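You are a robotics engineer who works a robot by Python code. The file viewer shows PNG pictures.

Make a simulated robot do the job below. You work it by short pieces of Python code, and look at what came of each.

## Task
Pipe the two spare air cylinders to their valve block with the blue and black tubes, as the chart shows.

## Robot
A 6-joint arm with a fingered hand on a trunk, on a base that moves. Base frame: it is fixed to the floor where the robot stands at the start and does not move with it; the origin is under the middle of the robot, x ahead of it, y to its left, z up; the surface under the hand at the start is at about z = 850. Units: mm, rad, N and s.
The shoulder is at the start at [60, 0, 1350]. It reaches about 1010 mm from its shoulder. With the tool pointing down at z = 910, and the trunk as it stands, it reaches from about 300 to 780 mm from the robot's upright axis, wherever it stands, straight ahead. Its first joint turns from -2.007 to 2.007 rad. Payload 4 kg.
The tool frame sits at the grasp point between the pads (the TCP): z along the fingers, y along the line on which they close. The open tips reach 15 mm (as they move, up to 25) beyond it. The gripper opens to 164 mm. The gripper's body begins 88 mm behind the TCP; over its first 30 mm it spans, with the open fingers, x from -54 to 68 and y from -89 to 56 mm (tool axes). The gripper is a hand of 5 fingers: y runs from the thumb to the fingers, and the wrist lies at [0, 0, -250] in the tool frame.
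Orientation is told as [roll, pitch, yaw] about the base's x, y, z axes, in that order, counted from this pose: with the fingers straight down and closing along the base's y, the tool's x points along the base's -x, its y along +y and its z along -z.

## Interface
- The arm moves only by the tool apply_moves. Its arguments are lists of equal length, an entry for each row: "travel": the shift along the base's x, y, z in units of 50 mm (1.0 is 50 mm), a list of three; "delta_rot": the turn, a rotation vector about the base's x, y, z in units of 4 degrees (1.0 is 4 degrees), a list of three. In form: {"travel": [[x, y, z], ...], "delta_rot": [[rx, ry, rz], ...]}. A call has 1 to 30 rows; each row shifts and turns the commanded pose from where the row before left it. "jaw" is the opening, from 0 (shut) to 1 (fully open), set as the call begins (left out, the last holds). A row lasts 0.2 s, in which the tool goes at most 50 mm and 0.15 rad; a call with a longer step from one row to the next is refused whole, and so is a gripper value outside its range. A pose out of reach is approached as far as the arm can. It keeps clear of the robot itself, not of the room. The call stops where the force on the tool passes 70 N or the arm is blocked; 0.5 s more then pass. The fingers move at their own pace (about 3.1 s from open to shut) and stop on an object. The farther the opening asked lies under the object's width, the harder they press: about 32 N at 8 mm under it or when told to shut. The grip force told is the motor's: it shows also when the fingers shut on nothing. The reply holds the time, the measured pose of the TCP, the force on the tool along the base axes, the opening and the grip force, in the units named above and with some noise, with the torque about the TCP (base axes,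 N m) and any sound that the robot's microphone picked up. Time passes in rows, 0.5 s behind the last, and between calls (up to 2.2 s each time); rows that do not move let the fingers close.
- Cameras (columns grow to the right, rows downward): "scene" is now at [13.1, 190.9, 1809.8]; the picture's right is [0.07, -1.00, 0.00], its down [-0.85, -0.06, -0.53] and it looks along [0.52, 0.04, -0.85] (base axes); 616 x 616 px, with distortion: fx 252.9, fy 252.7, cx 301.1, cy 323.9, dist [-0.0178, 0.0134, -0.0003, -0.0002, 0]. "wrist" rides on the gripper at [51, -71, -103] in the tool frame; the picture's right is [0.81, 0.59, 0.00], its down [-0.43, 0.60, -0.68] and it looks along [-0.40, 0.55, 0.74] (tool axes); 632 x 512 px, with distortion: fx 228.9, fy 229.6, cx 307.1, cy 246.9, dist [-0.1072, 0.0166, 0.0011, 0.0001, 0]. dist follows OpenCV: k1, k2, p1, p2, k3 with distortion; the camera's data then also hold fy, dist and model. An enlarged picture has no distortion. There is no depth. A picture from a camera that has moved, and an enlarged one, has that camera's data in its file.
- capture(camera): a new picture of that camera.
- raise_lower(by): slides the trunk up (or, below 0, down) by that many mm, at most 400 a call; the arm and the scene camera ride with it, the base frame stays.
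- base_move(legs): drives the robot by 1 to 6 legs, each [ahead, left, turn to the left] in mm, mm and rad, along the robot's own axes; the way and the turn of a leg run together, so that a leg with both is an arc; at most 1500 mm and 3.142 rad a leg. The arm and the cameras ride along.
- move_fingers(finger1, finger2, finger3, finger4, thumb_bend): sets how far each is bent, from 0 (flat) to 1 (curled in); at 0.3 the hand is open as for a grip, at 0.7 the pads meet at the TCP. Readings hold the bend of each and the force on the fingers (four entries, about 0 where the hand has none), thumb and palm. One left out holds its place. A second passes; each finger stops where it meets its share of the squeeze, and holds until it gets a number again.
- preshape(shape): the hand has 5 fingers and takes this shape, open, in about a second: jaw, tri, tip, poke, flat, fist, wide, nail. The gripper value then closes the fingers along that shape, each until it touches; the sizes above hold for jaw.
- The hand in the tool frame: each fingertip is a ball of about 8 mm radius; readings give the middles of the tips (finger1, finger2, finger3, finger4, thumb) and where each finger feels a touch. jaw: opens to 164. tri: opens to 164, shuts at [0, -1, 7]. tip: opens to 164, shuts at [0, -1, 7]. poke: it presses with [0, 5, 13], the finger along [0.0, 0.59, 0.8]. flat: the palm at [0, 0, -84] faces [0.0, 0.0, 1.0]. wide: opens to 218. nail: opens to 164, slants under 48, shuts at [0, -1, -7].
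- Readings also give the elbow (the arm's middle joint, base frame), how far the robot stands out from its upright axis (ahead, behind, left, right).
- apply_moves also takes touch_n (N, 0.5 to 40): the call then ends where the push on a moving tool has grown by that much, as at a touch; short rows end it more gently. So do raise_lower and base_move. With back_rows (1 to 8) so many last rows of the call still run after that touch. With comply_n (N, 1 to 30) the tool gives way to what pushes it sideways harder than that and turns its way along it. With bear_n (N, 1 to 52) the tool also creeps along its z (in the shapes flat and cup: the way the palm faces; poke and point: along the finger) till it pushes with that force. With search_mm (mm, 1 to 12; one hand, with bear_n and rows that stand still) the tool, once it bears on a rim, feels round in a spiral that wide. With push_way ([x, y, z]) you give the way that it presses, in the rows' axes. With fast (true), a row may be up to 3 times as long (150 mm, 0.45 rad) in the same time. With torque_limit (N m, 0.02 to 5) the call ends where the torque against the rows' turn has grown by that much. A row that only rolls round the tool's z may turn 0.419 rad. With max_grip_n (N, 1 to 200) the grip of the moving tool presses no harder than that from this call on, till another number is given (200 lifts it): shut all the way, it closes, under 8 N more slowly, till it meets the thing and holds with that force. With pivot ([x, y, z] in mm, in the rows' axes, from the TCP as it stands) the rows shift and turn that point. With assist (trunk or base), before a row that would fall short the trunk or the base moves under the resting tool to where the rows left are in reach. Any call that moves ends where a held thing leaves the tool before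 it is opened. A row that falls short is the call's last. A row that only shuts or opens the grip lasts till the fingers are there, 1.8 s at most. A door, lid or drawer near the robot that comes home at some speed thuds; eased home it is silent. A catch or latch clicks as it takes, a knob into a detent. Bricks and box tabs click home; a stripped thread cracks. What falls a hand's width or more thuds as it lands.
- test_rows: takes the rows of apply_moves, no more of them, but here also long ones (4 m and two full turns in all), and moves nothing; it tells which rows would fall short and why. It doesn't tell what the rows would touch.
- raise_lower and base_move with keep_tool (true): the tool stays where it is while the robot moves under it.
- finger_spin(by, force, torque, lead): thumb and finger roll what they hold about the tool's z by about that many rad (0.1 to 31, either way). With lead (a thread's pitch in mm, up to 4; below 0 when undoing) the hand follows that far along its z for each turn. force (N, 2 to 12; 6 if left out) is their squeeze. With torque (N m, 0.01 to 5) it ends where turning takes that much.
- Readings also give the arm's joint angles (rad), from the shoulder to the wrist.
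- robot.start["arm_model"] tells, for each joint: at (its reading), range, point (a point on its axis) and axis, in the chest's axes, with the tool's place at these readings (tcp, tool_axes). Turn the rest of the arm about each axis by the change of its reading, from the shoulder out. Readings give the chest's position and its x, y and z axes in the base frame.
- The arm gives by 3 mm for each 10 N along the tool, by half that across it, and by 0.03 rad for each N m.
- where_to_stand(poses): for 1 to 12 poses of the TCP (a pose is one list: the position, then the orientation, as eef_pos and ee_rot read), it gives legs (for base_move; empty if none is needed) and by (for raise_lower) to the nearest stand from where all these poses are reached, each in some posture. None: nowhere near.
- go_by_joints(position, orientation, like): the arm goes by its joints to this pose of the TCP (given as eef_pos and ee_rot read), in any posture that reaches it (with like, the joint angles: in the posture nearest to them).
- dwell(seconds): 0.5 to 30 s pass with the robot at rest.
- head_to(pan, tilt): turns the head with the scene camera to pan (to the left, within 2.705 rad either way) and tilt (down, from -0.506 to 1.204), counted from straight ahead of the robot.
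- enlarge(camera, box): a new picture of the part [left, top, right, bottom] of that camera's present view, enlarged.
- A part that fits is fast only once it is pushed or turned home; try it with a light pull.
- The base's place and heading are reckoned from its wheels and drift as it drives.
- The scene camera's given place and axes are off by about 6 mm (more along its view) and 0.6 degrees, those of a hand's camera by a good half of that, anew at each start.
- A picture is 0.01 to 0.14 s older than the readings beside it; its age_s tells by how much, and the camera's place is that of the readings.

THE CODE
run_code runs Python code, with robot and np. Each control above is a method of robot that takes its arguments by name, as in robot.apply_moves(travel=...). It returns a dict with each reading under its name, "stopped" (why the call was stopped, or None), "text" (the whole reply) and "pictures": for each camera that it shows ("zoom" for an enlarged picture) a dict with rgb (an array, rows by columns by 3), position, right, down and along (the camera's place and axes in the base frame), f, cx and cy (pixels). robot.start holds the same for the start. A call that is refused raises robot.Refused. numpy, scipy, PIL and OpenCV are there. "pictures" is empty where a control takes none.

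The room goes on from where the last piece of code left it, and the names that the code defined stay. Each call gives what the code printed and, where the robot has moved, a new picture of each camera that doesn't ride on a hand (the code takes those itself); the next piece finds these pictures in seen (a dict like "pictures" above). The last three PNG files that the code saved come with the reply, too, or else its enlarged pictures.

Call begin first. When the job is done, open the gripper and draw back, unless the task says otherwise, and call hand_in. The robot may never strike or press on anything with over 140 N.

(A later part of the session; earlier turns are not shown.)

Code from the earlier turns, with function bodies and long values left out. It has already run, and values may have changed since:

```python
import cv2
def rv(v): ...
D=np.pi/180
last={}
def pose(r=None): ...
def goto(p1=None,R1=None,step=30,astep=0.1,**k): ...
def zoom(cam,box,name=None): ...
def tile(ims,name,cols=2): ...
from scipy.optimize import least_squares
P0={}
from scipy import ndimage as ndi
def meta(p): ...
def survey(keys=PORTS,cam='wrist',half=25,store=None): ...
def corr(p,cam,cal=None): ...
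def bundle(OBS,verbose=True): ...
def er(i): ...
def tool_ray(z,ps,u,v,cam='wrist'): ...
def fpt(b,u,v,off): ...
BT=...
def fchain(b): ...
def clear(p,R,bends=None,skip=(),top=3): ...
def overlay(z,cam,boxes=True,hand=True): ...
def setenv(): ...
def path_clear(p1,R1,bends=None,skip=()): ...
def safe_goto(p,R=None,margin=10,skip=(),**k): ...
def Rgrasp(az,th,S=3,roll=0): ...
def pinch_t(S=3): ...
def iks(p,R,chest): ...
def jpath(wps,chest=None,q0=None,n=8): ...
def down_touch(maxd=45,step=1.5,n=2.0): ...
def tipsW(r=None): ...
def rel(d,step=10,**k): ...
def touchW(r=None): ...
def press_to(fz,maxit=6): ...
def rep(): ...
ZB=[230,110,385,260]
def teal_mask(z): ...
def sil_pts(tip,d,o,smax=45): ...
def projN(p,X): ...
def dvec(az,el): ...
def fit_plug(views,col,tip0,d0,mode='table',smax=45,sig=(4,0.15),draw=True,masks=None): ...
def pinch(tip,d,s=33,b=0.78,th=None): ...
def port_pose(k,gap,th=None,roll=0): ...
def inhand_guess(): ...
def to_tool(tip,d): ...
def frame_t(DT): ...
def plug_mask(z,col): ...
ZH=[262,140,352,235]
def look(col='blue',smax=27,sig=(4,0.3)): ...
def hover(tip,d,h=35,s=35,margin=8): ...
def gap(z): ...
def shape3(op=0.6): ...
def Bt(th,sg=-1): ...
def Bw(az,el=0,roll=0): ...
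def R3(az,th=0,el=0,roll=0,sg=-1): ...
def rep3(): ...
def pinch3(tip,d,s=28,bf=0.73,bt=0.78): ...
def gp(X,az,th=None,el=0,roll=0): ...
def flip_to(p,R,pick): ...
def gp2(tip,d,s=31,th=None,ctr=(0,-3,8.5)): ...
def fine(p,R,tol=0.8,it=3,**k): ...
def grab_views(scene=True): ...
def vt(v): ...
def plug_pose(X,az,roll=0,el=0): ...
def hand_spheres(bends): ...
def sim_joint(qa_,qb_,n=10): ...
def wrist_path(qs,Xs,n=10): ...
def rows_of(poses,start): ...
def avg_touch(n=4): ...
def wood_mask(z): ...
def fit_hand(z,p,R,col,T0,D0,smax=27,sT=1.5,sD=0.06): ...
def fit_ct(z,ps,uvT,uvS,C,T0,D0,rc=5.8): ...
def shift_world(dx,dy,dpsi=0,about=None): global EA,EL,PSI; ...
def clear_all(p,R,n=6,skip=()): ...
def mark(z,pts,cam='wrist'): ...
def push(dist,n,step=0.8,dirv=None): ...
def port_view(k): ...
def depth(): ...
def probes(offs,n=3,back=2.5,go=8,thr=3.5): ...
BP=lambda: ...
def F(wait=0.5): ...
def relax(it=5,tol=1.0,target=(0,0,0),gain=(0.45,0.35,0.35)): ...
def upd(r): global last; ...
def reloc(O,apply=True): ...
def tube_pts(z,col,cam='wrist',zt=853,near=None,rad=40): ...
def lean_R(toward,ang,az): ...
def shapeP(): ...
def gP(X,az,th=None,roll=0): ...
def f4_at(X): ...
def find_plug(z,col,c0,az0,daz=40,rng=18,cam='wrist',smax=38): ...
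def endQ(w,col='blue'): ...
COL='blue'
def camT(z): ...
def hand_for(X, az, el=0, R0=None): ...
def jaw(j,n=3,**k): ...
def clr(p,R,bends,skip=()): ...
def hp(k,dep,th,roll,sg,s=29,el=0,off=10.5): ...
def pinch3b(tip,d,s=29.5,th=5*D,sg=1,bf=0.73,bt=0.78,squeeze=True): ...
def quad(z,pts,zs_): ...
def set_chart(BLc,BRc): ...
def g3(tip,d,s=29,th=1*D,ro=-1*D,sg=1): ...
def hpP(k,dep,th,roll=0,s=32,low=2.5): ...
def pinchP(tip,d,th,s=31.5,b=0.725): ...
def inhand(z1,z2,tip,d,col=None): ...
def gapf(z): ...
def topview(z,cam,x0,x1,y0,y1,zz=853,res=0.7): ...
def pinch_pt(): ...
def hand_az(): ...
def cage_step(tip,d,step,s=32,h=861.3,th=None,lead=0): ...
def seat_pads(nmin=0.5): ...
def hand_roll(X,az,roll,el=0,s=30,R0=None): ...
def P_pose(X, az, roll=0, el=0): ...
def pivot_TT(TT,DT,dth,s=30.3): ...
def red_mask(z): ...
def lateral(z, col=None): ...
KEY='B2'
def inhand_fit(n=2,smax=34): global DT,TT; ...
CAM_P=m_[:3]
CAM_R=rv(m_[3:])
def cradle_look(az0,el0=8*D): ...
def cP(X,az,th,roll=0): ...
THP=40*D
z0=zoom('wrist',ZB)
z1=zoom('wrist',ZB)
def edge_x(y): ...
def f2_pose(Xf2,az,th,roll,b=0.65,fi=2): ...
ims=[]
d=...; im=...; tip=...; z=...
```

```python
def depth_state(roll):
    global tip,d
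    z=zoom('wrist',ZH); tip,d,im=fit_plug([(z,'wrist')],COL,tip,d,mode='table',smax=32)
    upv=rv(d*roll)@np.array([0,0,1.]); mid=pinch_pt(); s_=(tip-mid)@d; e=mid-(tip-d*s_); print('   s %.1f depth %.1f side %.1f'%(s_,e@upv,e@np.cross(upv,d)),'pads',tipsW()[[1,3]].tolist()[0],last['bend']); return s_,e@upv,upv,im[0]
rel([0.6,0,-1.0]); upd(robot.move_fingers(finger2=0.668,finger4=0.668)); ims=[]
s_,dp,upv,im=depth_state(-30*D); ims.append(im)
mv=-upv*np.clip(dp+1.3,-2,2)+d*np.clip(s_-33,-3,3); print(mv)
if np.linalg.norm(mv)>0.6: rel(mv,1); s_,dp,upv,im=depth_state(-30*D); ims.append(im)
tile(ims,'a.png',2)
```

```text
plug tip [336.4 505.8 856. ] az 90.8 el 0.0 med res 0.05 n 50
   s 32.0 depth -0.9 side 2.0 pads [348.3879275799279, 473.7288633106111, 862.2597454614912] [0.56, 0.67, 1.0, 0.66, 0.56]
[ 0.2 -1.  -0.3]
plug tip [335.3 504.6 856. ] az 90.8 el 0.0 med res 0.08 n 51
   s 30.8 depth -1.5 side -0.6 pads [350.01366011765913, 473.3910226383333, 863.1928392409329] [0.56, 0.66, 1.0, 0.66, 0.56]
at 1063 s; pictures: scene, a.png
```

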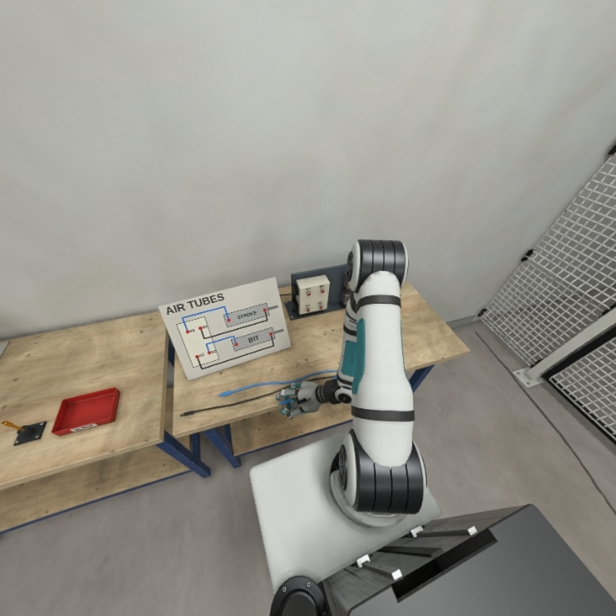

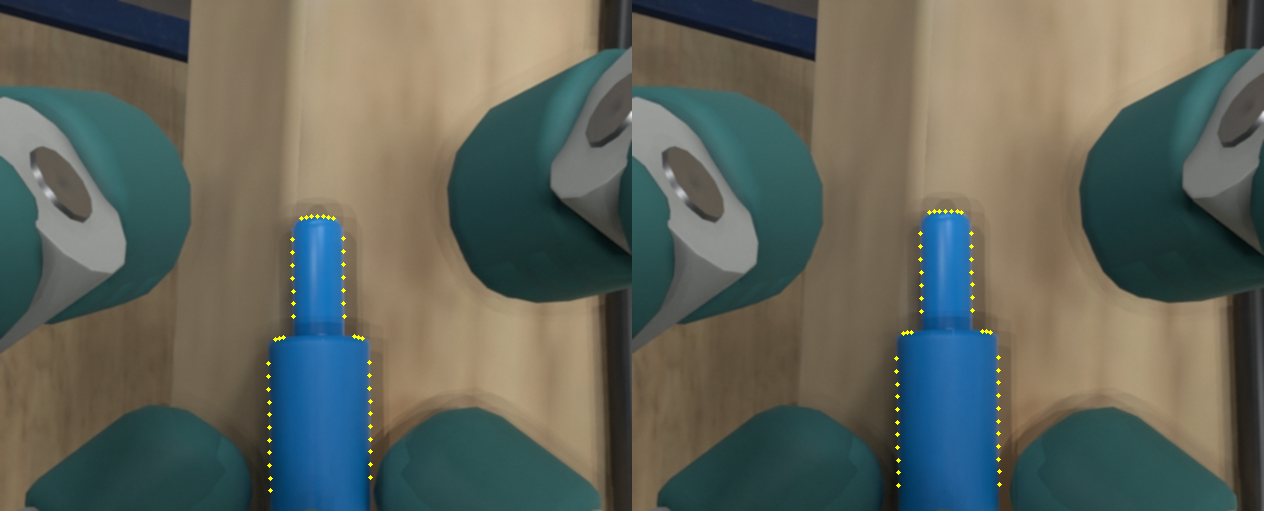

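```python
rel([0,-1.2,0]); upd(robot.move_fingers(finger2=0.755,finger4=0.755)); rep(); z1=zoom('wrist',ZH); print(gapf(z1))
rel(upv*14,3); rep(); z2=zoom('wrist',ZH); print(gapf(z2))
p,R=pose(); Tt=touchW(); mid=0.5*(Tt[1]+Tt[3]); TT=R.T@(mid+d*31-p); DT=R.T@d
im=inhand_fit(1); print('touch mid in tool',R.T@(mid-p),'axis there',TT-DT*((TT-R.T@(mid-p))@DT))
tile([z1,z2,im],'a.png',3)
```

```text
tcp z 860.7 F [0.03, 0.08, 0.09] bend [0.56, 0.69, 1.0, 0.68, 0.56] ff [0.1, 8.0, 0.0, 8.1, 0.0, 0.1] P [345.  474.9 861.3] [326.1 474.6 850.2] d 22.0 [None, array([340.1, 475.3, 858.5]), None, array([330. , 474.9, 852.7]), None]
88.8
 tcp z 872.8 F None bend [0.56, 0.69, 1.0, 0.68, 0.56] ff [0.0, 8.1, 0.0, 8.3, 0.1, 0.0] P [338.3 474.  873.4] [319.4 473.7 862.3] d 22.0 [None, array([334.3, 474. , 871.1]), None, array([323.7, 474.2, 864.5]), None]
88.6
plug tip [326.  510.5 871.2] az 98.1 el 12.8 med res 0.07 n 48
TT [ 15.7 -23.1  26.7] theta 25.0
touch mid in tool [-0.9  0.6  6.4] axis there [-2.6  2.6 11.9]
at 1065 s; pictures: scene, a.png
```

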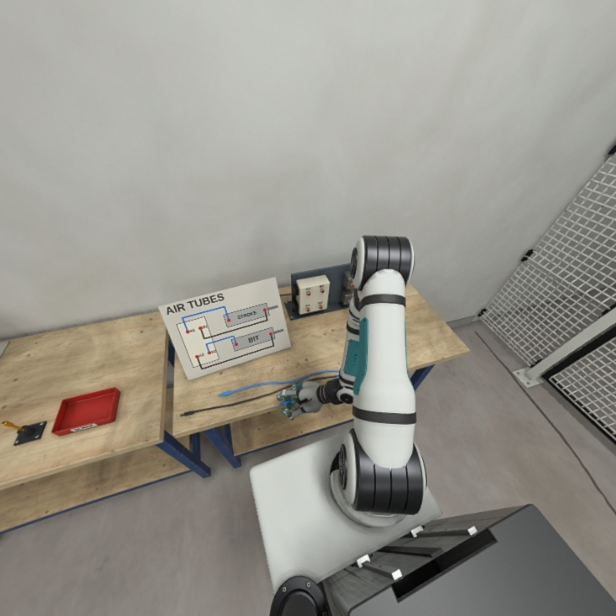

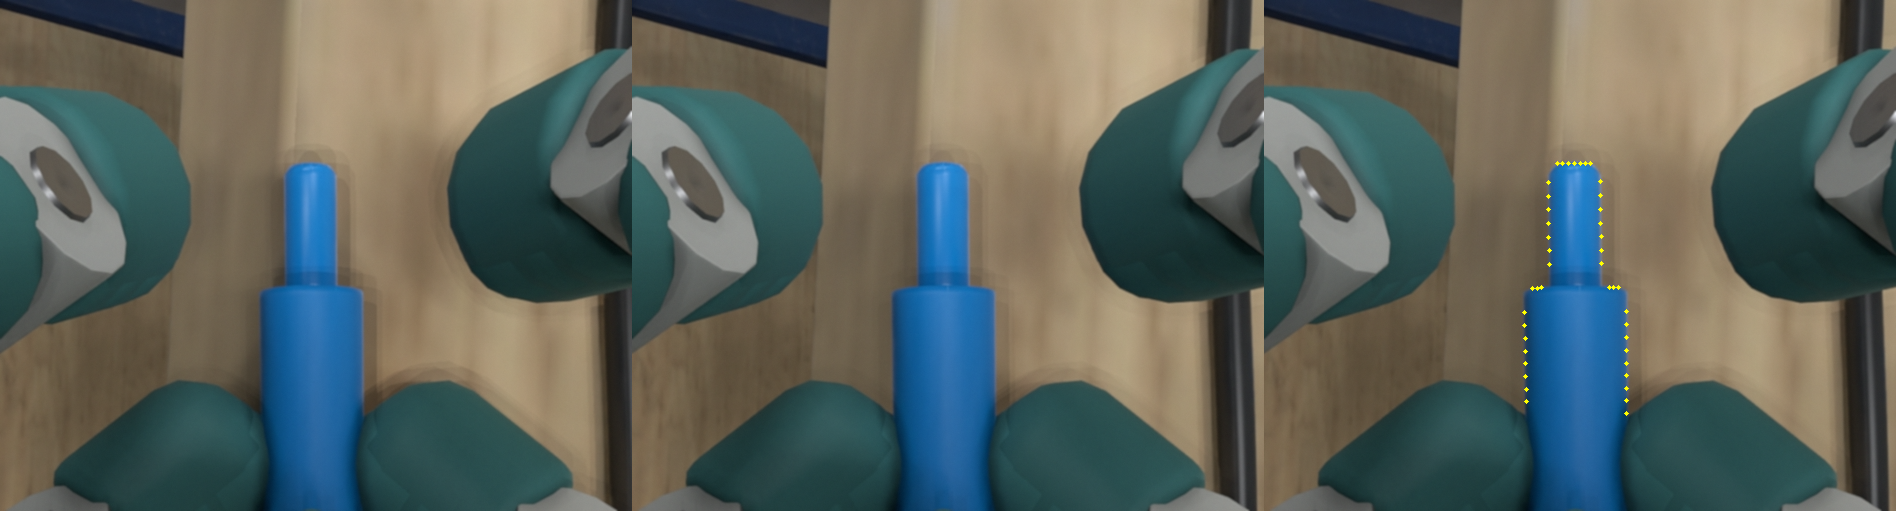

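```python
def inhand_con(th,z=None,n=3,smax=30):
    # axis through the felt contact points, pitch given; fit slide, side and yaw from the picture
    global TT,DT
    z=z or zoom('wrist',ZH); c=corr(z,'wrist'); cp,A=camT(z); Rn=A@CAM_R.T; pn=cp-Rn@CAM_P
    T=[t for t in (last['touch'][1],last['touch'][3]) if t]; mid=np.mean(T,0); Fw=-er(3); Lf=np.cross([0,0,-1.],Fw)
    m=plug_mask(z,COL); sd=ndi.gaussian_filter(np.where(m,-(ndi.distance_transform_edt(m)-0.5),ndi.distance_transform_edt(~m)-0.5),0.7); dt=ndi.distance_transform_edt(~teal_mask(z))
    def geo(x):
        dd=Fw*np.cos(th)+np.array([0,0,np.sin(th)]); dd=dd*np.cos(x[2])+Lf*np.sin(x[2]); return mid+Lf*x[1]+dd*x[0],dd
    def pts(x): t,dd=geo(x); return projN(c,sil_pts(pn+Rn@t,Rn@dd,c['position'],smax))
    samp=lambda A_,uv: ndi.map_coordinates(A_,[uv[:,1],uv[:,0]],order=1,mode='nearest')
    x=np.array([32,0,0.])
    for fs in (20,5,1.5):
        use=samp(dt,pts(x))>5; x=least_squares(lambda x:samp(sd,pts(x)[use]),x,loss='soft_l1',f_scale=fs,x_scale=[1,1,.03]).x
    TT,DT=geo(x); print('in hand: s %.1f side %.1f yaw %.1f'%(x[0],x[1],x[2]/D),'mid',mid,'res %.2f px'%np.median(np.abs(samp(sd,pts(x)[use]))))
    im=np.ascontiguousarray(z['rgb']).astype(np.uint8).copy()
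    for uv in pts(x)[use]: cv2.circle(im,(int(round(uv[0])),int(round(uv[1]))),1,(255,255,0),-1)
    return im
im=inhand_con(38.5*D); ims=[im]
for X,a,ro in (([350,500,895],90,-12),([445,465,905],62,0),([525,365,912],32,0)):
    r=safe_goto(*P_pose(X,a*D,ro*D),margin=10,skip=('table',),step=10,astep=0.06); rep(); z=zoom('wrist',ZH); print(gapf(z))
    if r is None or r['stopped']: break
if r is not None and not r['stopped'] and gapf(z)>70:
    r=upd(robot.raise_lower(by=-200,keep_tool=True)); print(r['stopped'],last['chest position'])
    for X,a in (([585,280,920],10),(P0['B2']-EA*55,PSI/D),(P0['B2']-EA*30,PSI/D)):
        r=safe_goto(*P_pose(X,a*D),margin=8,skip=('table',),step=10,astep=0.06); rep(); z=zoom('wrist',ZH); print(gapf(z))
        if r is None or r['stopped']: break
    print(last['joint angles']); ims.append(inhand_con(38.5*D,z))
tile(ims,'a.png',2)
```

```text
in hand: s 35.3 side 0.1 yaw 0.6 mid [-1.   0.6  6.3] res 0.53 px
 tcp z 902.0 F None bend [0.56, 0.69, 1.0, 0.68, 0.56] ff [0.1, 8.0, 0.0, 8.2, 0.0, 0.0] P [359.7 464.9 898.9] [338.2 464.9 894.2] d 22.0 [None, array([353.8, 465.5, 898.3]), None, array([342.8, 465.6, 896. ]), None]
88.9
 tcp z 911.8 F None bend [0.56, 0.69, 1.0, 0.68, 0.56] ff [0.0, 8.1, 0.0, 8.2, 0.0, 0.0] P [438.1 428.  906.3] [418.6 438.1 906.4] d 22.0 [None, array([434.3, 430.4, 906.7]), None, array([423. , 435.4, 906.7]), None]
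89.0
 tcp z 916.0 F None bend [0.56, 0.69, 1.0, 0.68, 0.56] ff [0.0, 8.0, 0.1, 8.3, 0.0, 0.0] P [500.2 337.8 910.6] [488.5 356.4 910.4] d 22.0 [None, array([497.3, 342.5, 910.5]), None, array([491.3, 351.4, 911. ]), None]
90.0
None [-60.9, 411.2, 1053.9]
 tcp z 923.7 F None bend [0.56, 0.69, 1.0, 0.68, 0.56] ff [0.0, 7.9, 0.1, 8.1, 0.0, 0.0] P [552.6 262.5 918.3] [548.7 284.2 918.2] d 22.0 [None, array([552.1, 267.4, 918.5]), None, array([550.6, 279.4, 918.9]), None]
91.4
 tcp z 931.4 F None bend [0.56, 0.69, 1.0, 0.68, 0.56] ff [0.1, 7.9, 0.1, 8.0, 0.0, 0.0] P [574.3 199.4 925.9] [575.8 221.3 926. ] d 22.0 [None, array([574.4, 204.2, 926.5]), None, array([576.1, 217.3, 925.9]), None]
91.8
 tcp z 929.1 F None bend [0.56, 0.69, 1.0, 0.68, 0.56] ff [0.0, 7.9, 0.0, 8.1, 0.1, 0.0] P [600.1 198.7 923.7] [601.6 220.7 923.5] d 22.0 [None, array([601.1, 203.9, 923.9]), None, array([601.6, 215.5, 923.3]), None]
92.0
[0.405, 0.353, 0.0, 1.962, 0.845, 0.269, 1.435]
in hand: s 35.3 side -0.0 yaw -0.4 mid [-0.9  0.3  6.4] res 0.54 px
at 1081 s; pictures: scene, a.png
```

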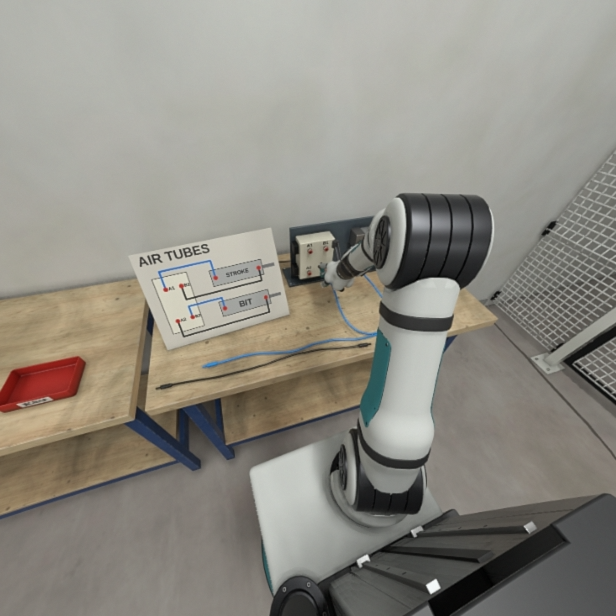

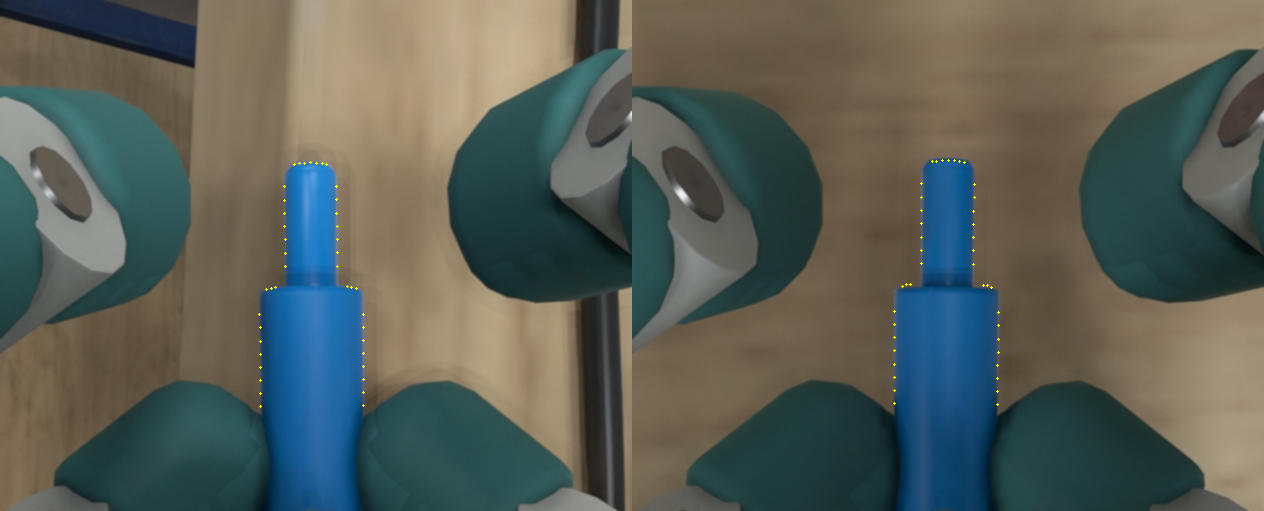

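```python
def feats(z,col=None):
    # sub-pixel rows of the tip's end and of the sleeve's shoulder, and the widths
    col=col or COL; im=np.asarray(z['rgb']).astype(float); m=plug_mask(z,col); lab,n=ndi.label(m); k=1+np.argmax(ndi.sum(m,lab,range(1,n+1))); m=lab==k
    s=(im[...,2]-im[...,0]) if col=='blue' else -im.mean(2)
    top=np.nonzero(m.any(1))[0].min(); wd=m.sum(1); sh=top+np.argmax(wd[top:]>80)
    uc=lambda v: np.nonzero(m[v])[0].mean()
    def edge(prof,v0):
        lo=prof[:3].mean(); hi=prof[-3:].mean(); return v0+len(prof)-((prof-lo)/(hi-lo)).clip(0,1).sum()
    u=int(round(uc(top+15))); vt=edge(s[top-9:top+9,u-8:u+9].mean(1),top-9)
    u=int(round(uc(sh+20))); vs=np.mean([edge(s[sh-10:sh+12,a:a+8].mean(1),sh-10) for a in (u-42,u+35)])
    return np.array([vt,vs,uc(top+30),uc(sh+20),wd[sh+10:sh+50].mean()])
f_a=feats(z2); f_b=feats(z); print(f_a,f_b,'lengths',f_a[1]-f_a[0],f_b[1]-f_b[0])
im=inhand_con(36*D,z)
upd(robot.move_fingers(finger1=0.58,thumb_bend=0.58))
print([clr(*P_pose(P0['B2']+EA*dep,PSI),last['bend']) for dep in (5,9,14)])
fine(*P_pose(P0['B2']-EA*3,PSI),it=2)
z=zoom('wrist',ZH); print('right by',lateral(z)); p,R=pose(); print(BP()@(p+R@TT-P0['B2']))
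tile([z,zoom('wrist',[285,140,330,185])],'a.png',2)
```

```text
[162.6 287.8 310.  311.  102.7] [158.8 288.4 315.5 314.  103. ] lengths 125.21169018080693 129.57023684469243
in hand: s 35.1 side -0.1 yaw -0.4 mid [-0.9  0.3  6.4] res 0.74 px
[(6.9, 'fitB2', 'f5.2'), (5.7, 'fitB2', 'f5.2'), (1.6, 'block', 'f1.1')]
collar u 336.5 v 100.5 w 129 | tip u 315.4 v 158 slope 0.6 deg sleeve w 103.0
right by 2.3897306119683472
[-3.6  2.   0.5]
at 1084 s; pictures: scene, a.png
```

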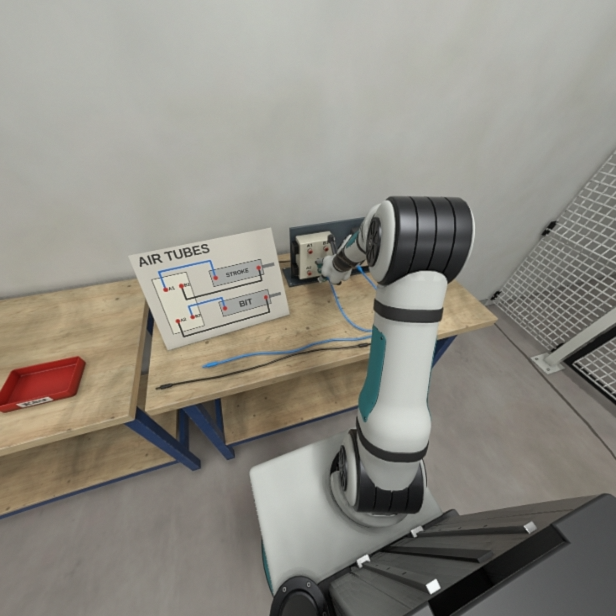

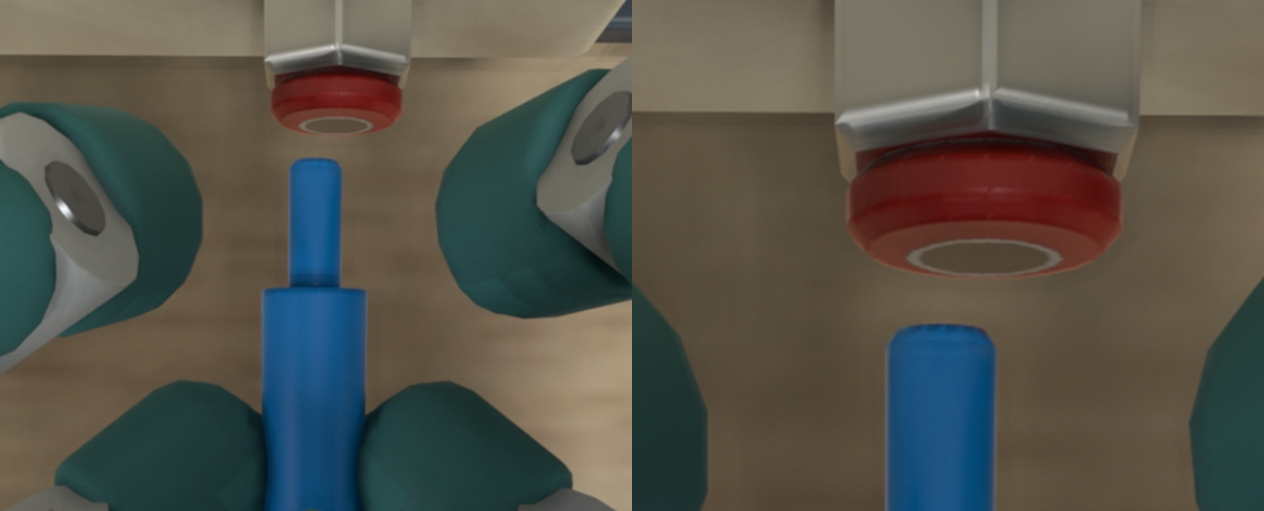

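```python
im=inhand_con(34.5*D,z)
def align_lat(tol=0.35,it=3):
    for i in range(it):
        z=zoom('wrist',ZH); e=lateral(z); print('  right by %.2f'%e)
        if abs(e)<tol or abs(e)>5: break
        rel(-EL*e)
    return z
p,R=pose(); e=BP()@(p+R@TT-P0['B2']); print(e); rel([0,0,-e[2]]-EL*2.3)
z=align_lat(); p,R=pose(); print(BP()@(p+R@TT-P0['B2']))
push(10,3.0,0.7); z1=zoom('wrist',ZH); z2=zoom('wrist',[285,140,330,185]); print(F())
tile([z1,z2],'a.png',2)
```

```text
in hand: s 33.0 side -0.4 yaw -0.5 mid [-1.5  0.4  6. ] res 1.12 px
[-6.3  2.   1.5]
collar u 317.3 v 91.5 w 130 | tip u 315.7 v 158 slope 0.6 deg sleeve w 103.0
  right by 0.10
[-6.9  0.1  0.8]
push: tip [3.9 0.9 0.3] F [-2.9 -0.2 -0.5] ff [0.0, 8.8, 0.1, 8.8, 0.0, 0.1]  []
[-2.9 -0.3 -0.7]
at 1088 s; pictures: scene, a.png
```

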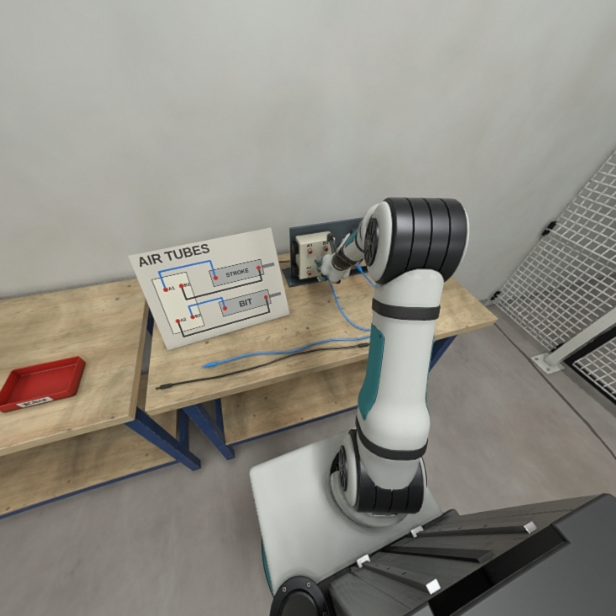

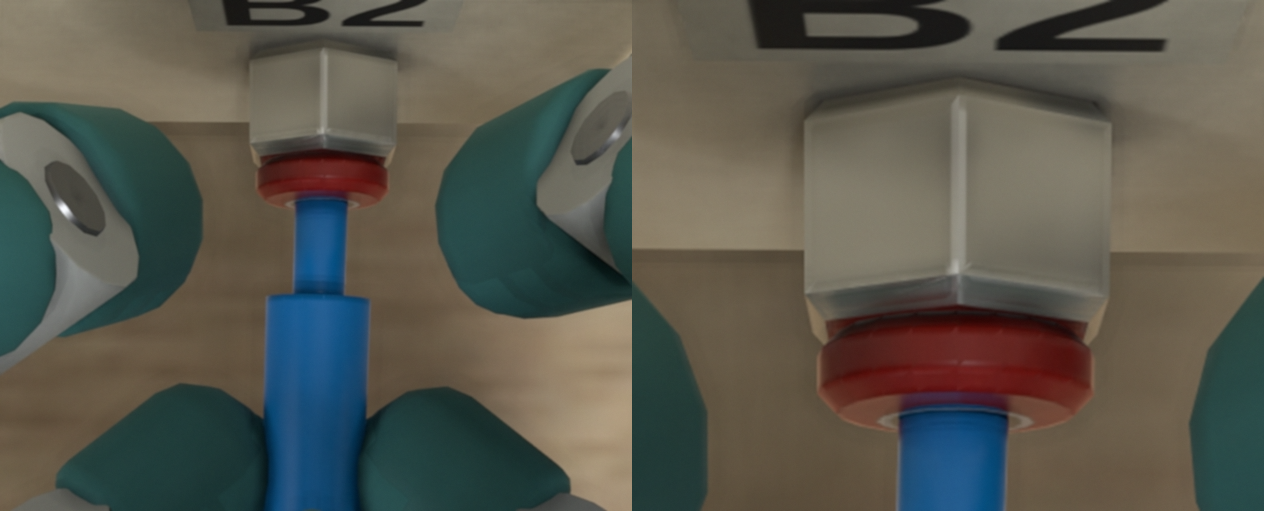

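```python
ims=[]
for i in range(3):
    r=push(3.5,5.0,0.6); f=F(); z=zoom('wrist',ZH); ims.append(z); print('  F',f,last['finger forces'],last['bend'],gapf(z))
    if 'snap' in r['text'] or f[0]<-9 or gapf(z)<75: break
tile(ims,'a.png',3)
```

```text
push: tip [6.1 1.4 0.1] F [-6.4  0.4 -1.2] ff [0.0, 9.5, 0.0, 9.2, 0.1, 0.1]  []
  F [-5.7 -0.3 -0.5] [0.2, 9.4, 0.0, 9.2, 0.0, 0.0] [0.57, 0.68, 1.0, 0.68, 0.57] 90.0
push: tip [9.3 1.4 1.1] F [-6.1 -0.7  0.2] ff [0.2, 9.7, 0.1, 8.5, 0.0, 0.0]  []
  F [-6.4 -0.9  0.1] [0.1, 9.5, 0.0, 8.8, 0.0, 0.1] [0.57, 0.68, 1.0, 0.68, 0.57] 91.0
push: tip [8.8 0.4 0.2] F [-11.2   0.1   1.8] ff [0.0, 9.9, 0.0, 9.7, 0.0, 0.0]  []
  F [-10.   -0.4   0.9] [0.0, 9.9, 0.1, 9.7, 0.1, 0.1] [0.57, 0.68, 1.0, 0.68, 0.57] 90.9
at 1094 s; pictures: scene, a.png
```

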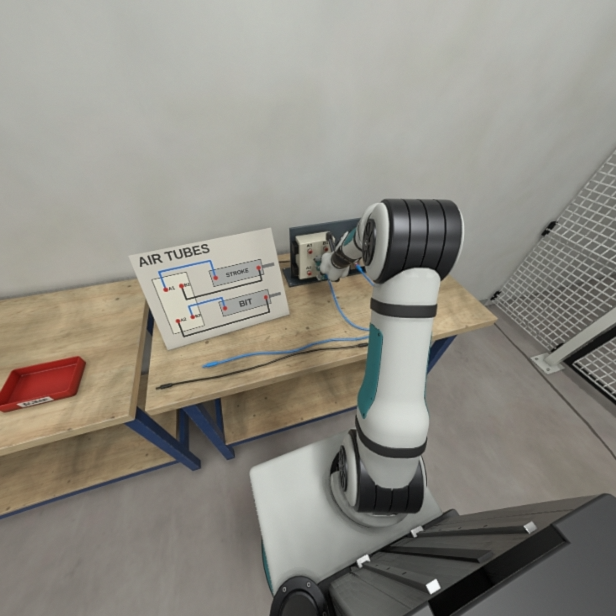

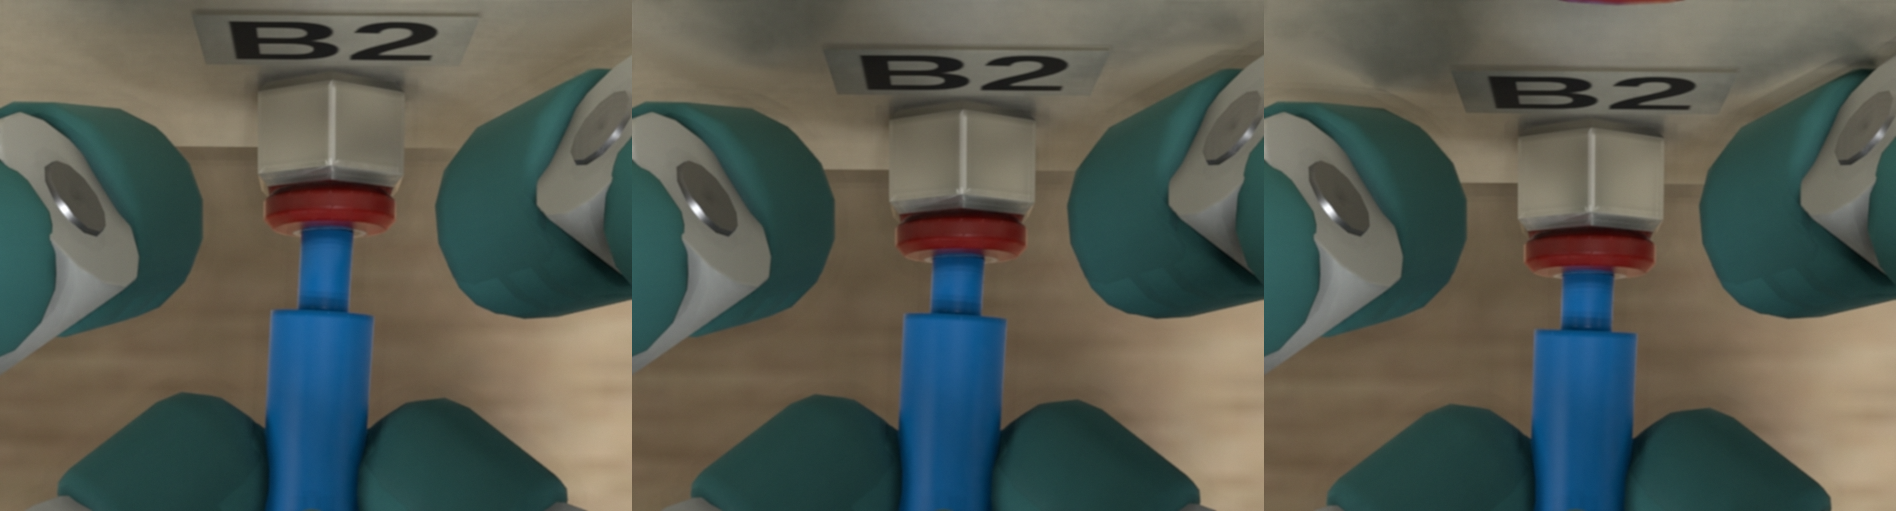

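```python
relax(4,tol=0.8); rep()
Tt=touchW(); Xc=0.5*(Tt[1]+Tt[3]); print('pinch',BP()@(Xc-P0['B2']))
upd(robot.move_fingers(finger2=0.66,finger4=0.66)); z0=zoom('wrist',ZH); rep()
def gC(X,az,th,roll=0):
    R=Rgrasp(az,th,3,roll); return np.array(X,float)-R@np.array([-1.0,0.9,6.0]),R
Xn=Xc-EA*8; p1,R1=gC(Xn,PSI,43*D); print(clr(p1+EA*13,R1,last['bend']))
fine(p1,R1,it=2); rep(); z1=zoom('wrist',ZH); print(BP()@(pinch_pt()-P0['B2']),F())
tile([z0,z1],'a.png',2)
```

```text
F [-10.1   0.1   0.8] depth 8.9
F [-4.7 -1.  -0.6] depth 9.2
F [-1.3 -0.1 -0.1] depth 7.2
F [-0.8  0.1  0. ] depth 7.6
 tcp z 928.5 F [-0.76, 0.17, 0.01] bend [0.57, 0.69, 1.0, 0.69, 0.57] ff [0.0, 7.6, 0.0, 7.7, 0.1, 0.0] P [640.9 195.4 922.8] [642.  217.5 922.7] d 22.2 [None, array([641.2, 200.3, 922.4]), None, array([640.9, 212.6, 922.1]), None]
pinch [-25.3   0.   -2.2]
 tcp z 928.5 F [0.03, 0.01, -0.11] bend [0.57, 0.66, 1.0, 0.66, 0.57] ff [0.0, 0.0, 0.0, 0.0, 0.1, 0.0] P [637.6 190.1 920.2] [639.1 221.9 919.8] d 31.9 []
(4.1, 'block', 'f1.2')
 tcp z 928.1 F None bend [0.57, 0.66, 1.0, 0.66, 0.57] ff [0.1, 0.0, 0.1, 0.1, 0.0, 0.0] P [629.2 191.1 919.8] [630.9 220.9 919.2] d 29.9 []
[-36.2  -1.2  -5. ] [-0.1  0.1 -0.6]
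at 1101 s; pictures: scene, a.png
```

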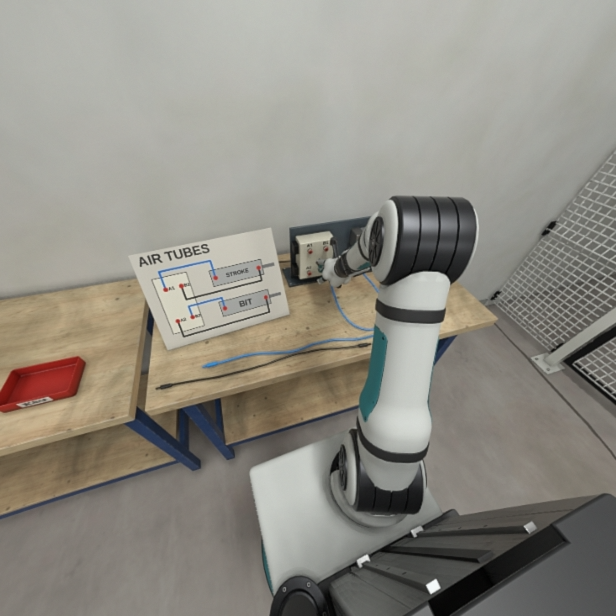

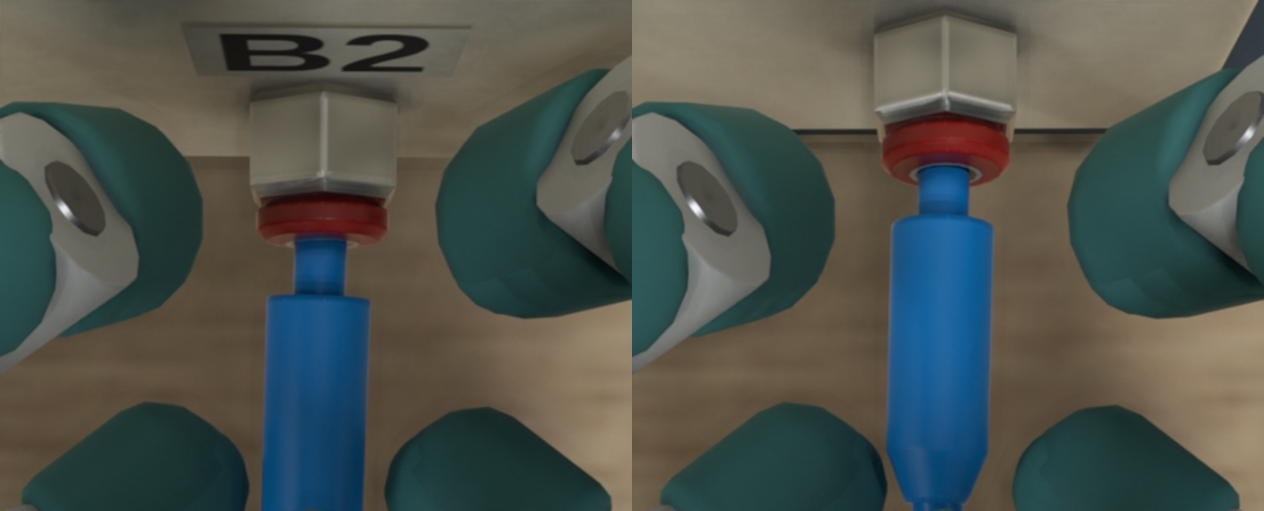

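```python
rel(EL*1.2-EA*1.2+[0,0,-0.3])
upd(robot.move_fingers(finger2=0.76,finger4=0.76)); rep(); z0=zoom('wrist',ZH); print(F())
def pin():
    Tt=touchW(); 
    if len(Tt)<4 or Tt[1] is None or Tt[3] is None: return None
    return BP()@(0.5*(Tt[1]+Tt[3])-P0[KEY])
print('pinch',pin()); ims=[z0]
if pin() is not None:
    for i in range(3):
        rel([0,0,0.9]); f=F(); print('pinch',pin(),'F',f)
        if f[2]<-0.8 or pin()[2]>-0.5: break
    ims.append(zoom('wrist',ZH))
tile(ims,'a.png',2)
```

```text
tcp z 927.8 F [-1.32, -0.11, -0.07] bend [0.57, 0.7, 1.0, 0.71, 0.57] ff [0.0, 8.2, 0.0, 8.4, 0.1, 0.0] P [629.3 198.  923.1] [630.4 216.5 923.4] d 18.6 [None, array([632.3, 202.9, 925.5]), None, array([632.6, 211.8, 926.7]), None]
[-2.3  0.   0.2]
pinch [-34.4  -0.7   1.8]
pinch [-33.7   1.3   1.6] F [-2.6 -0.7  0.2]
at 1104 s; pictures: scene, a.png
```

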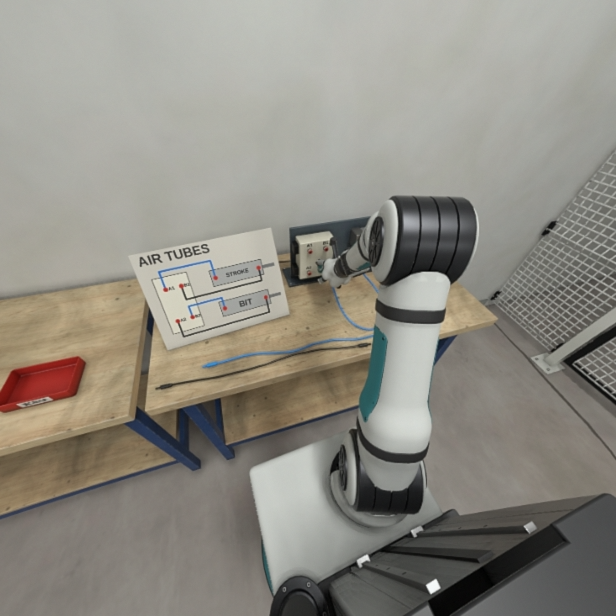

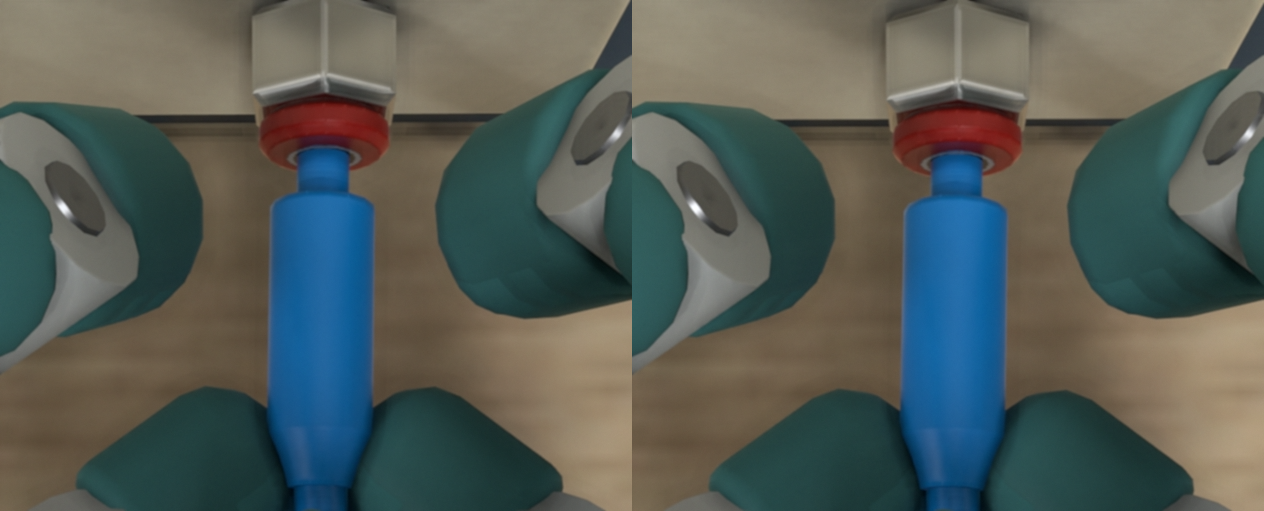

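```python
rel([0,0,-1.2]); ims=[]
for i in range(4):
    r=push(4.5,6.0,0.6); f=F(); z=zoom('wrist',ZH); ims.append(z); print('  F',f,last['finger forces'],last['bend'],'pinch',pin())
    if 'snap' in r['text'] or f[0]<-13 or pin() is None: break
tile(ims,'a.png',2)
```

```text
push: tip [-2.2  1.   1.5] F [-3.6 -0.3 -1. ] ff [0.0, 8.6, 0.0, 8.6, 0.0, 0.1] stopped in row 7: the force on the tool  []
  F [-3.4 -0.6 -0.1] [0.0, 8.6, 0.0, 8.6, 0.1, 0.1] [0.57, 0.7, 1.0, 0.71, 0.57] pinch [-34.6   0.5  -0.7]
push: tip [-1.   1.4  2.9] F [-3.7 -1.2  0.9] ff [0.0, 8.6, 0.0, 8.9, 0.0, 0.0] stopped in row 8: the force on the tool  []
  F [-4.5 -0.5 -0. ] [0.0, 8.6, 0.0, 8.9, 0.0, 0.0] [0.57, 0.7, 1.0, 0.71, 0.57] pinch [-34.    0.8   0.4]
push: tip [0.7 1.1 2.4] F [-9.5  0.3  0.6] ff [0.0, 10.8, 0.0, 11.2, 0.0, 0.0]  []
  F [-9.5 -0.1  0.4] [0.0, 10.8, 0.0, 11.2, 0.1, 0.0] [0.57, 0.7, 1.0, 0.7, 0.57] pinch [-32.   -0.2  -0.7]
push: tip [2.9 2.  1.6] F [-14.8   0.7   0.6] ff [0.0, 12.1, 0.0, 13.2, 0.0, 0.1]  []
  F [-15.1   0.5  -0.2] [0.0, 12.3, 0.0, 13.2, 0.0, 0.1] [0.57, 0.7, 1.0, 0.7, 0.57] pinch [-31.8   1.3  -3.3]
at 1115 s; pictures: scene, a.png
```

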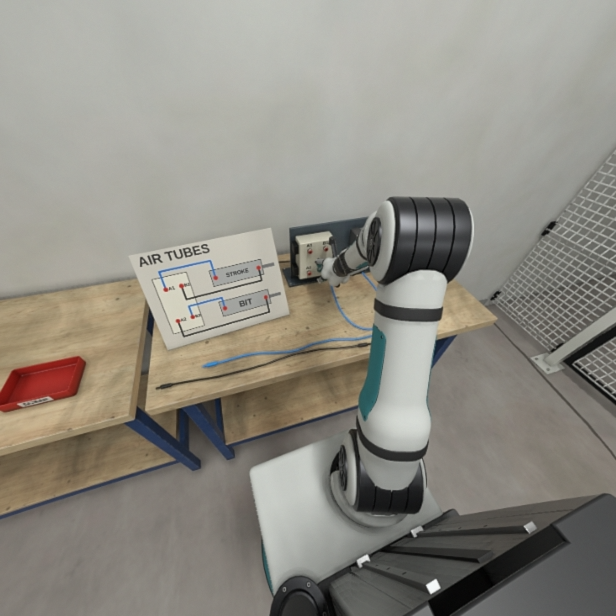

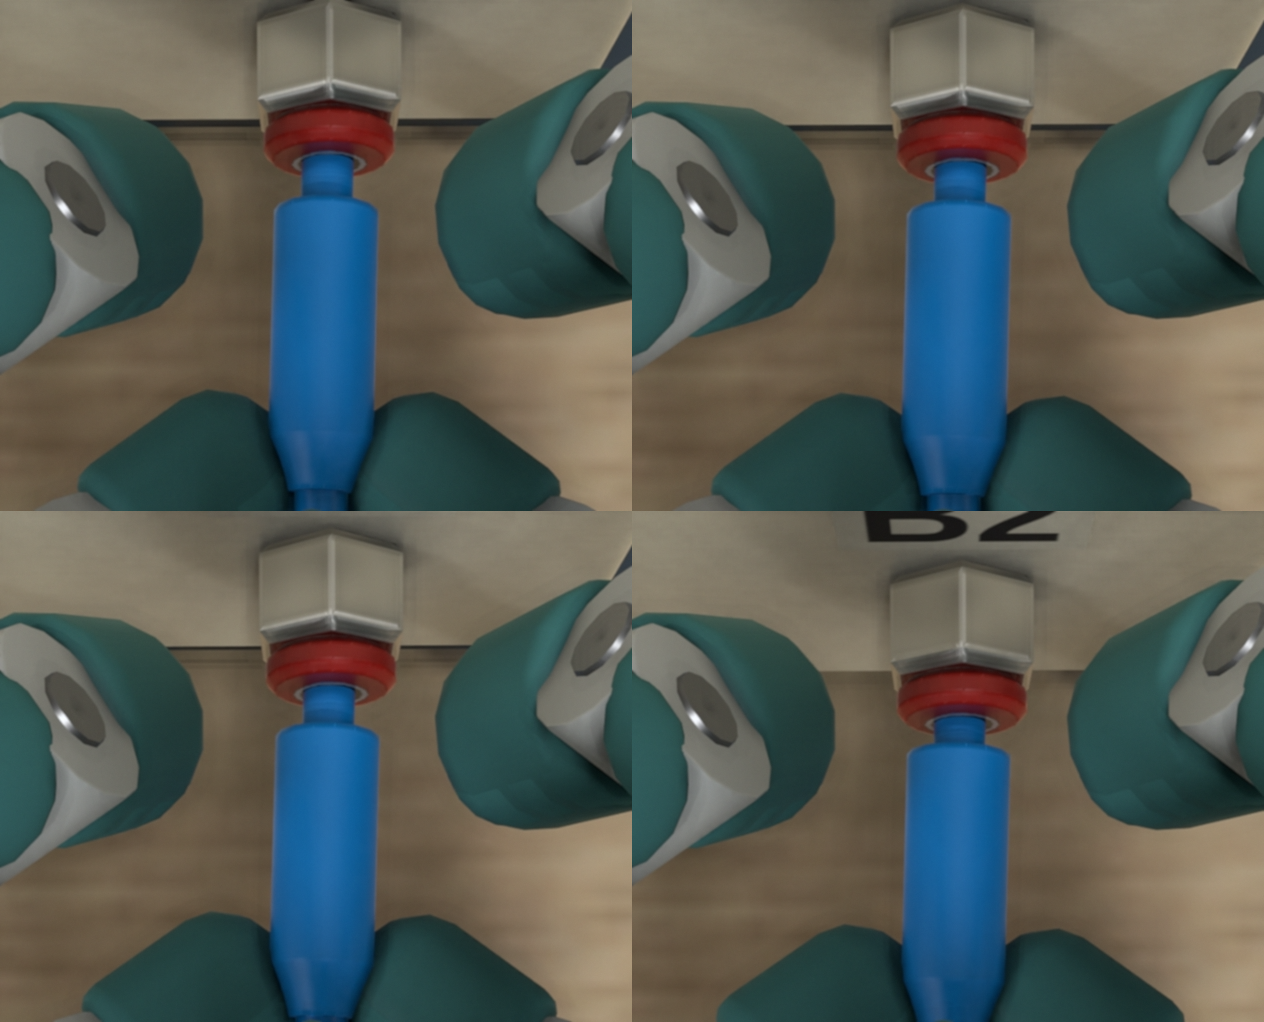

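```python
rel([0,0,1.0]); ims=[]
for i in range(3):
    r=push(3.5,5.0,0.6); f=F(); z=zoom('wrist',ZH); ims.append(z); print('  F',f,last['finger forces'],last['bend'],'pinch',pin())
    if 'snap' in r['text'] or 'snap' in last['text'] or f[0]<-22 or pin() is None: break
tile(ims,'a.png',2)
```

```text
>> ['heard: snap']
push: tip [6.9 1.6 3.8] F [-14.3  -1.2   0.6] ff [0.1, 11.5, 0.0, 12.6, 0.0, 0.0]  ['heard: snap']
  F [-13.6   0.1   0.1] [0.0, 11.6, 0.0, 12.6, 0.0, 0.0] [0.57, 0.7, 1.0, 0.7, 0.57] pinch [-27.7   1.5  -1.7]
at 1117 s; pictures: scene, a.png
```

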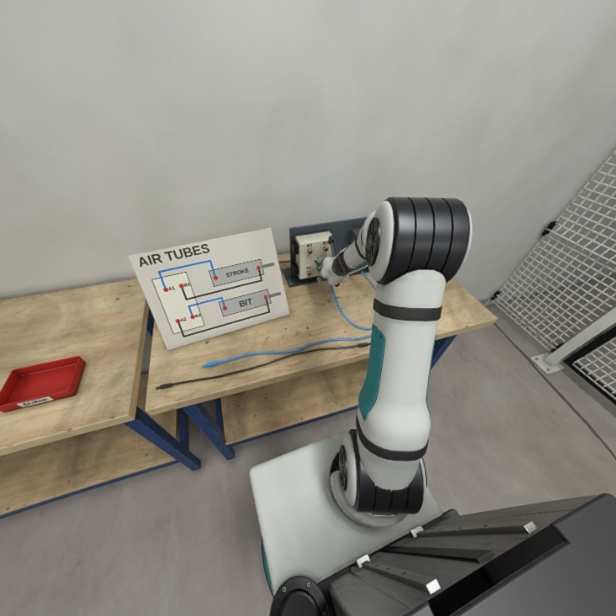

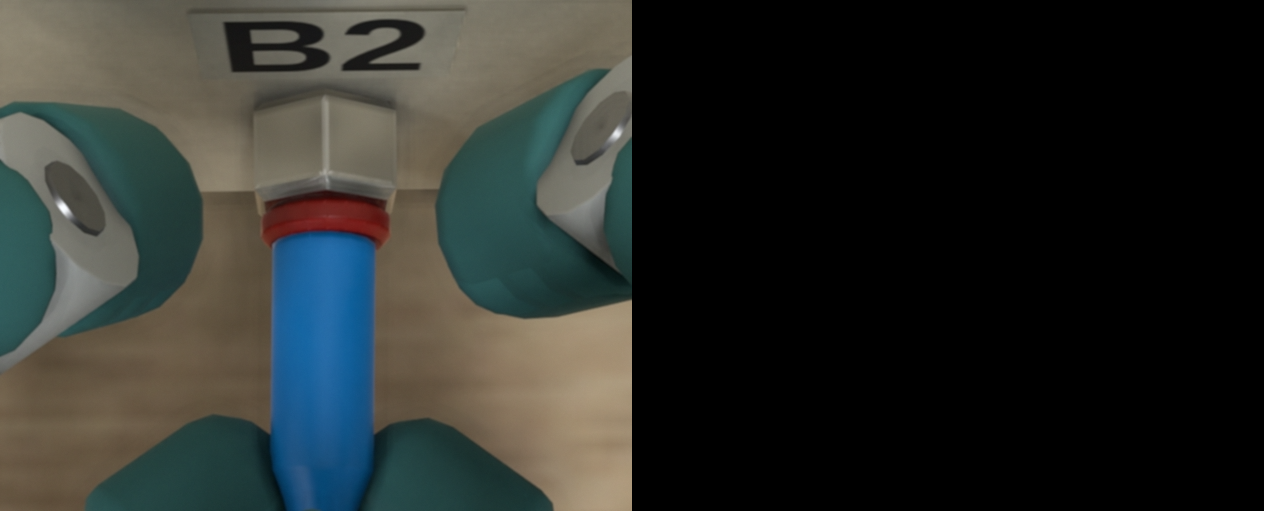

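```python
def finish_P(k):
    relax(4,tol=1.2)
    upd(robot.move_fingers(finger2=0.66,finger4=0.66))
    p,R=pose(); e=BP()@(pinch_pt()-P0[k]); print('pads',e); mv=BP().T@np.array([-23.5-e[0],0,-1.5-e[2]]); print('clear',clr(p+mv,R,last['bend'],skip=('fit'+k,)))
    upd(robot.apply_moves(travel=[list(mv/8/50)]*8,delta_rot=[[0,0,0]]*8,touch_n=3))
    upd(robot.move_fingers(finger2=0.76,finger4=0.76)); print('grip',pin(),F(),last['finger forces'])
    for i in range(3):
        rel(-EA*2.5,1); f=F(); print('pull',f,pin())
        if f[0]>4.5: break
    z=zoom('wrist',ZH); relax(2,tol=1.5)
    upd(robot.move_fingers(finger2=0.61,finger4=0.61)); z2=zoom('wrist',ZH)
    p,R=pose(); goto(p-R[:,2]*45-EA*8,R,step=8); return [z,z2]
ims=finish_P('B2')
tile(ims+[robot.capture(camera='wrist')['pictures']['wrist']],'a.png',3)
```

```text
F [-13.3  -0.1  -0.2] depth 6.9
F [-4.7 -1.  -0. ] depth 5.1
F [-2.  -1.  -0.3] depth 5.1
F [ 0.8 -1.  -1. ] depth 3.0
pads [-30.7   1.   -2.8]
clear (4.9, 'block', 'f5.2')
grip [-23.5   0.1   0.5] [-2.6 -0.3 -0.1] [0.0, 8.4, 0.0, 8.3, 0.0, 0.0]
pull [ 1.1  0.9 -0.2] [-24.3   0.5   1.5]
pull [ 5.1 -0.2 -0.1] [-24.2   0.6   2.8]
F [4.9 0.5 0.3] depth 8.0
F [ 2.2 -0.6  0.2] depth 8.3
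at 1134 s; pictures: scene, a.png
```

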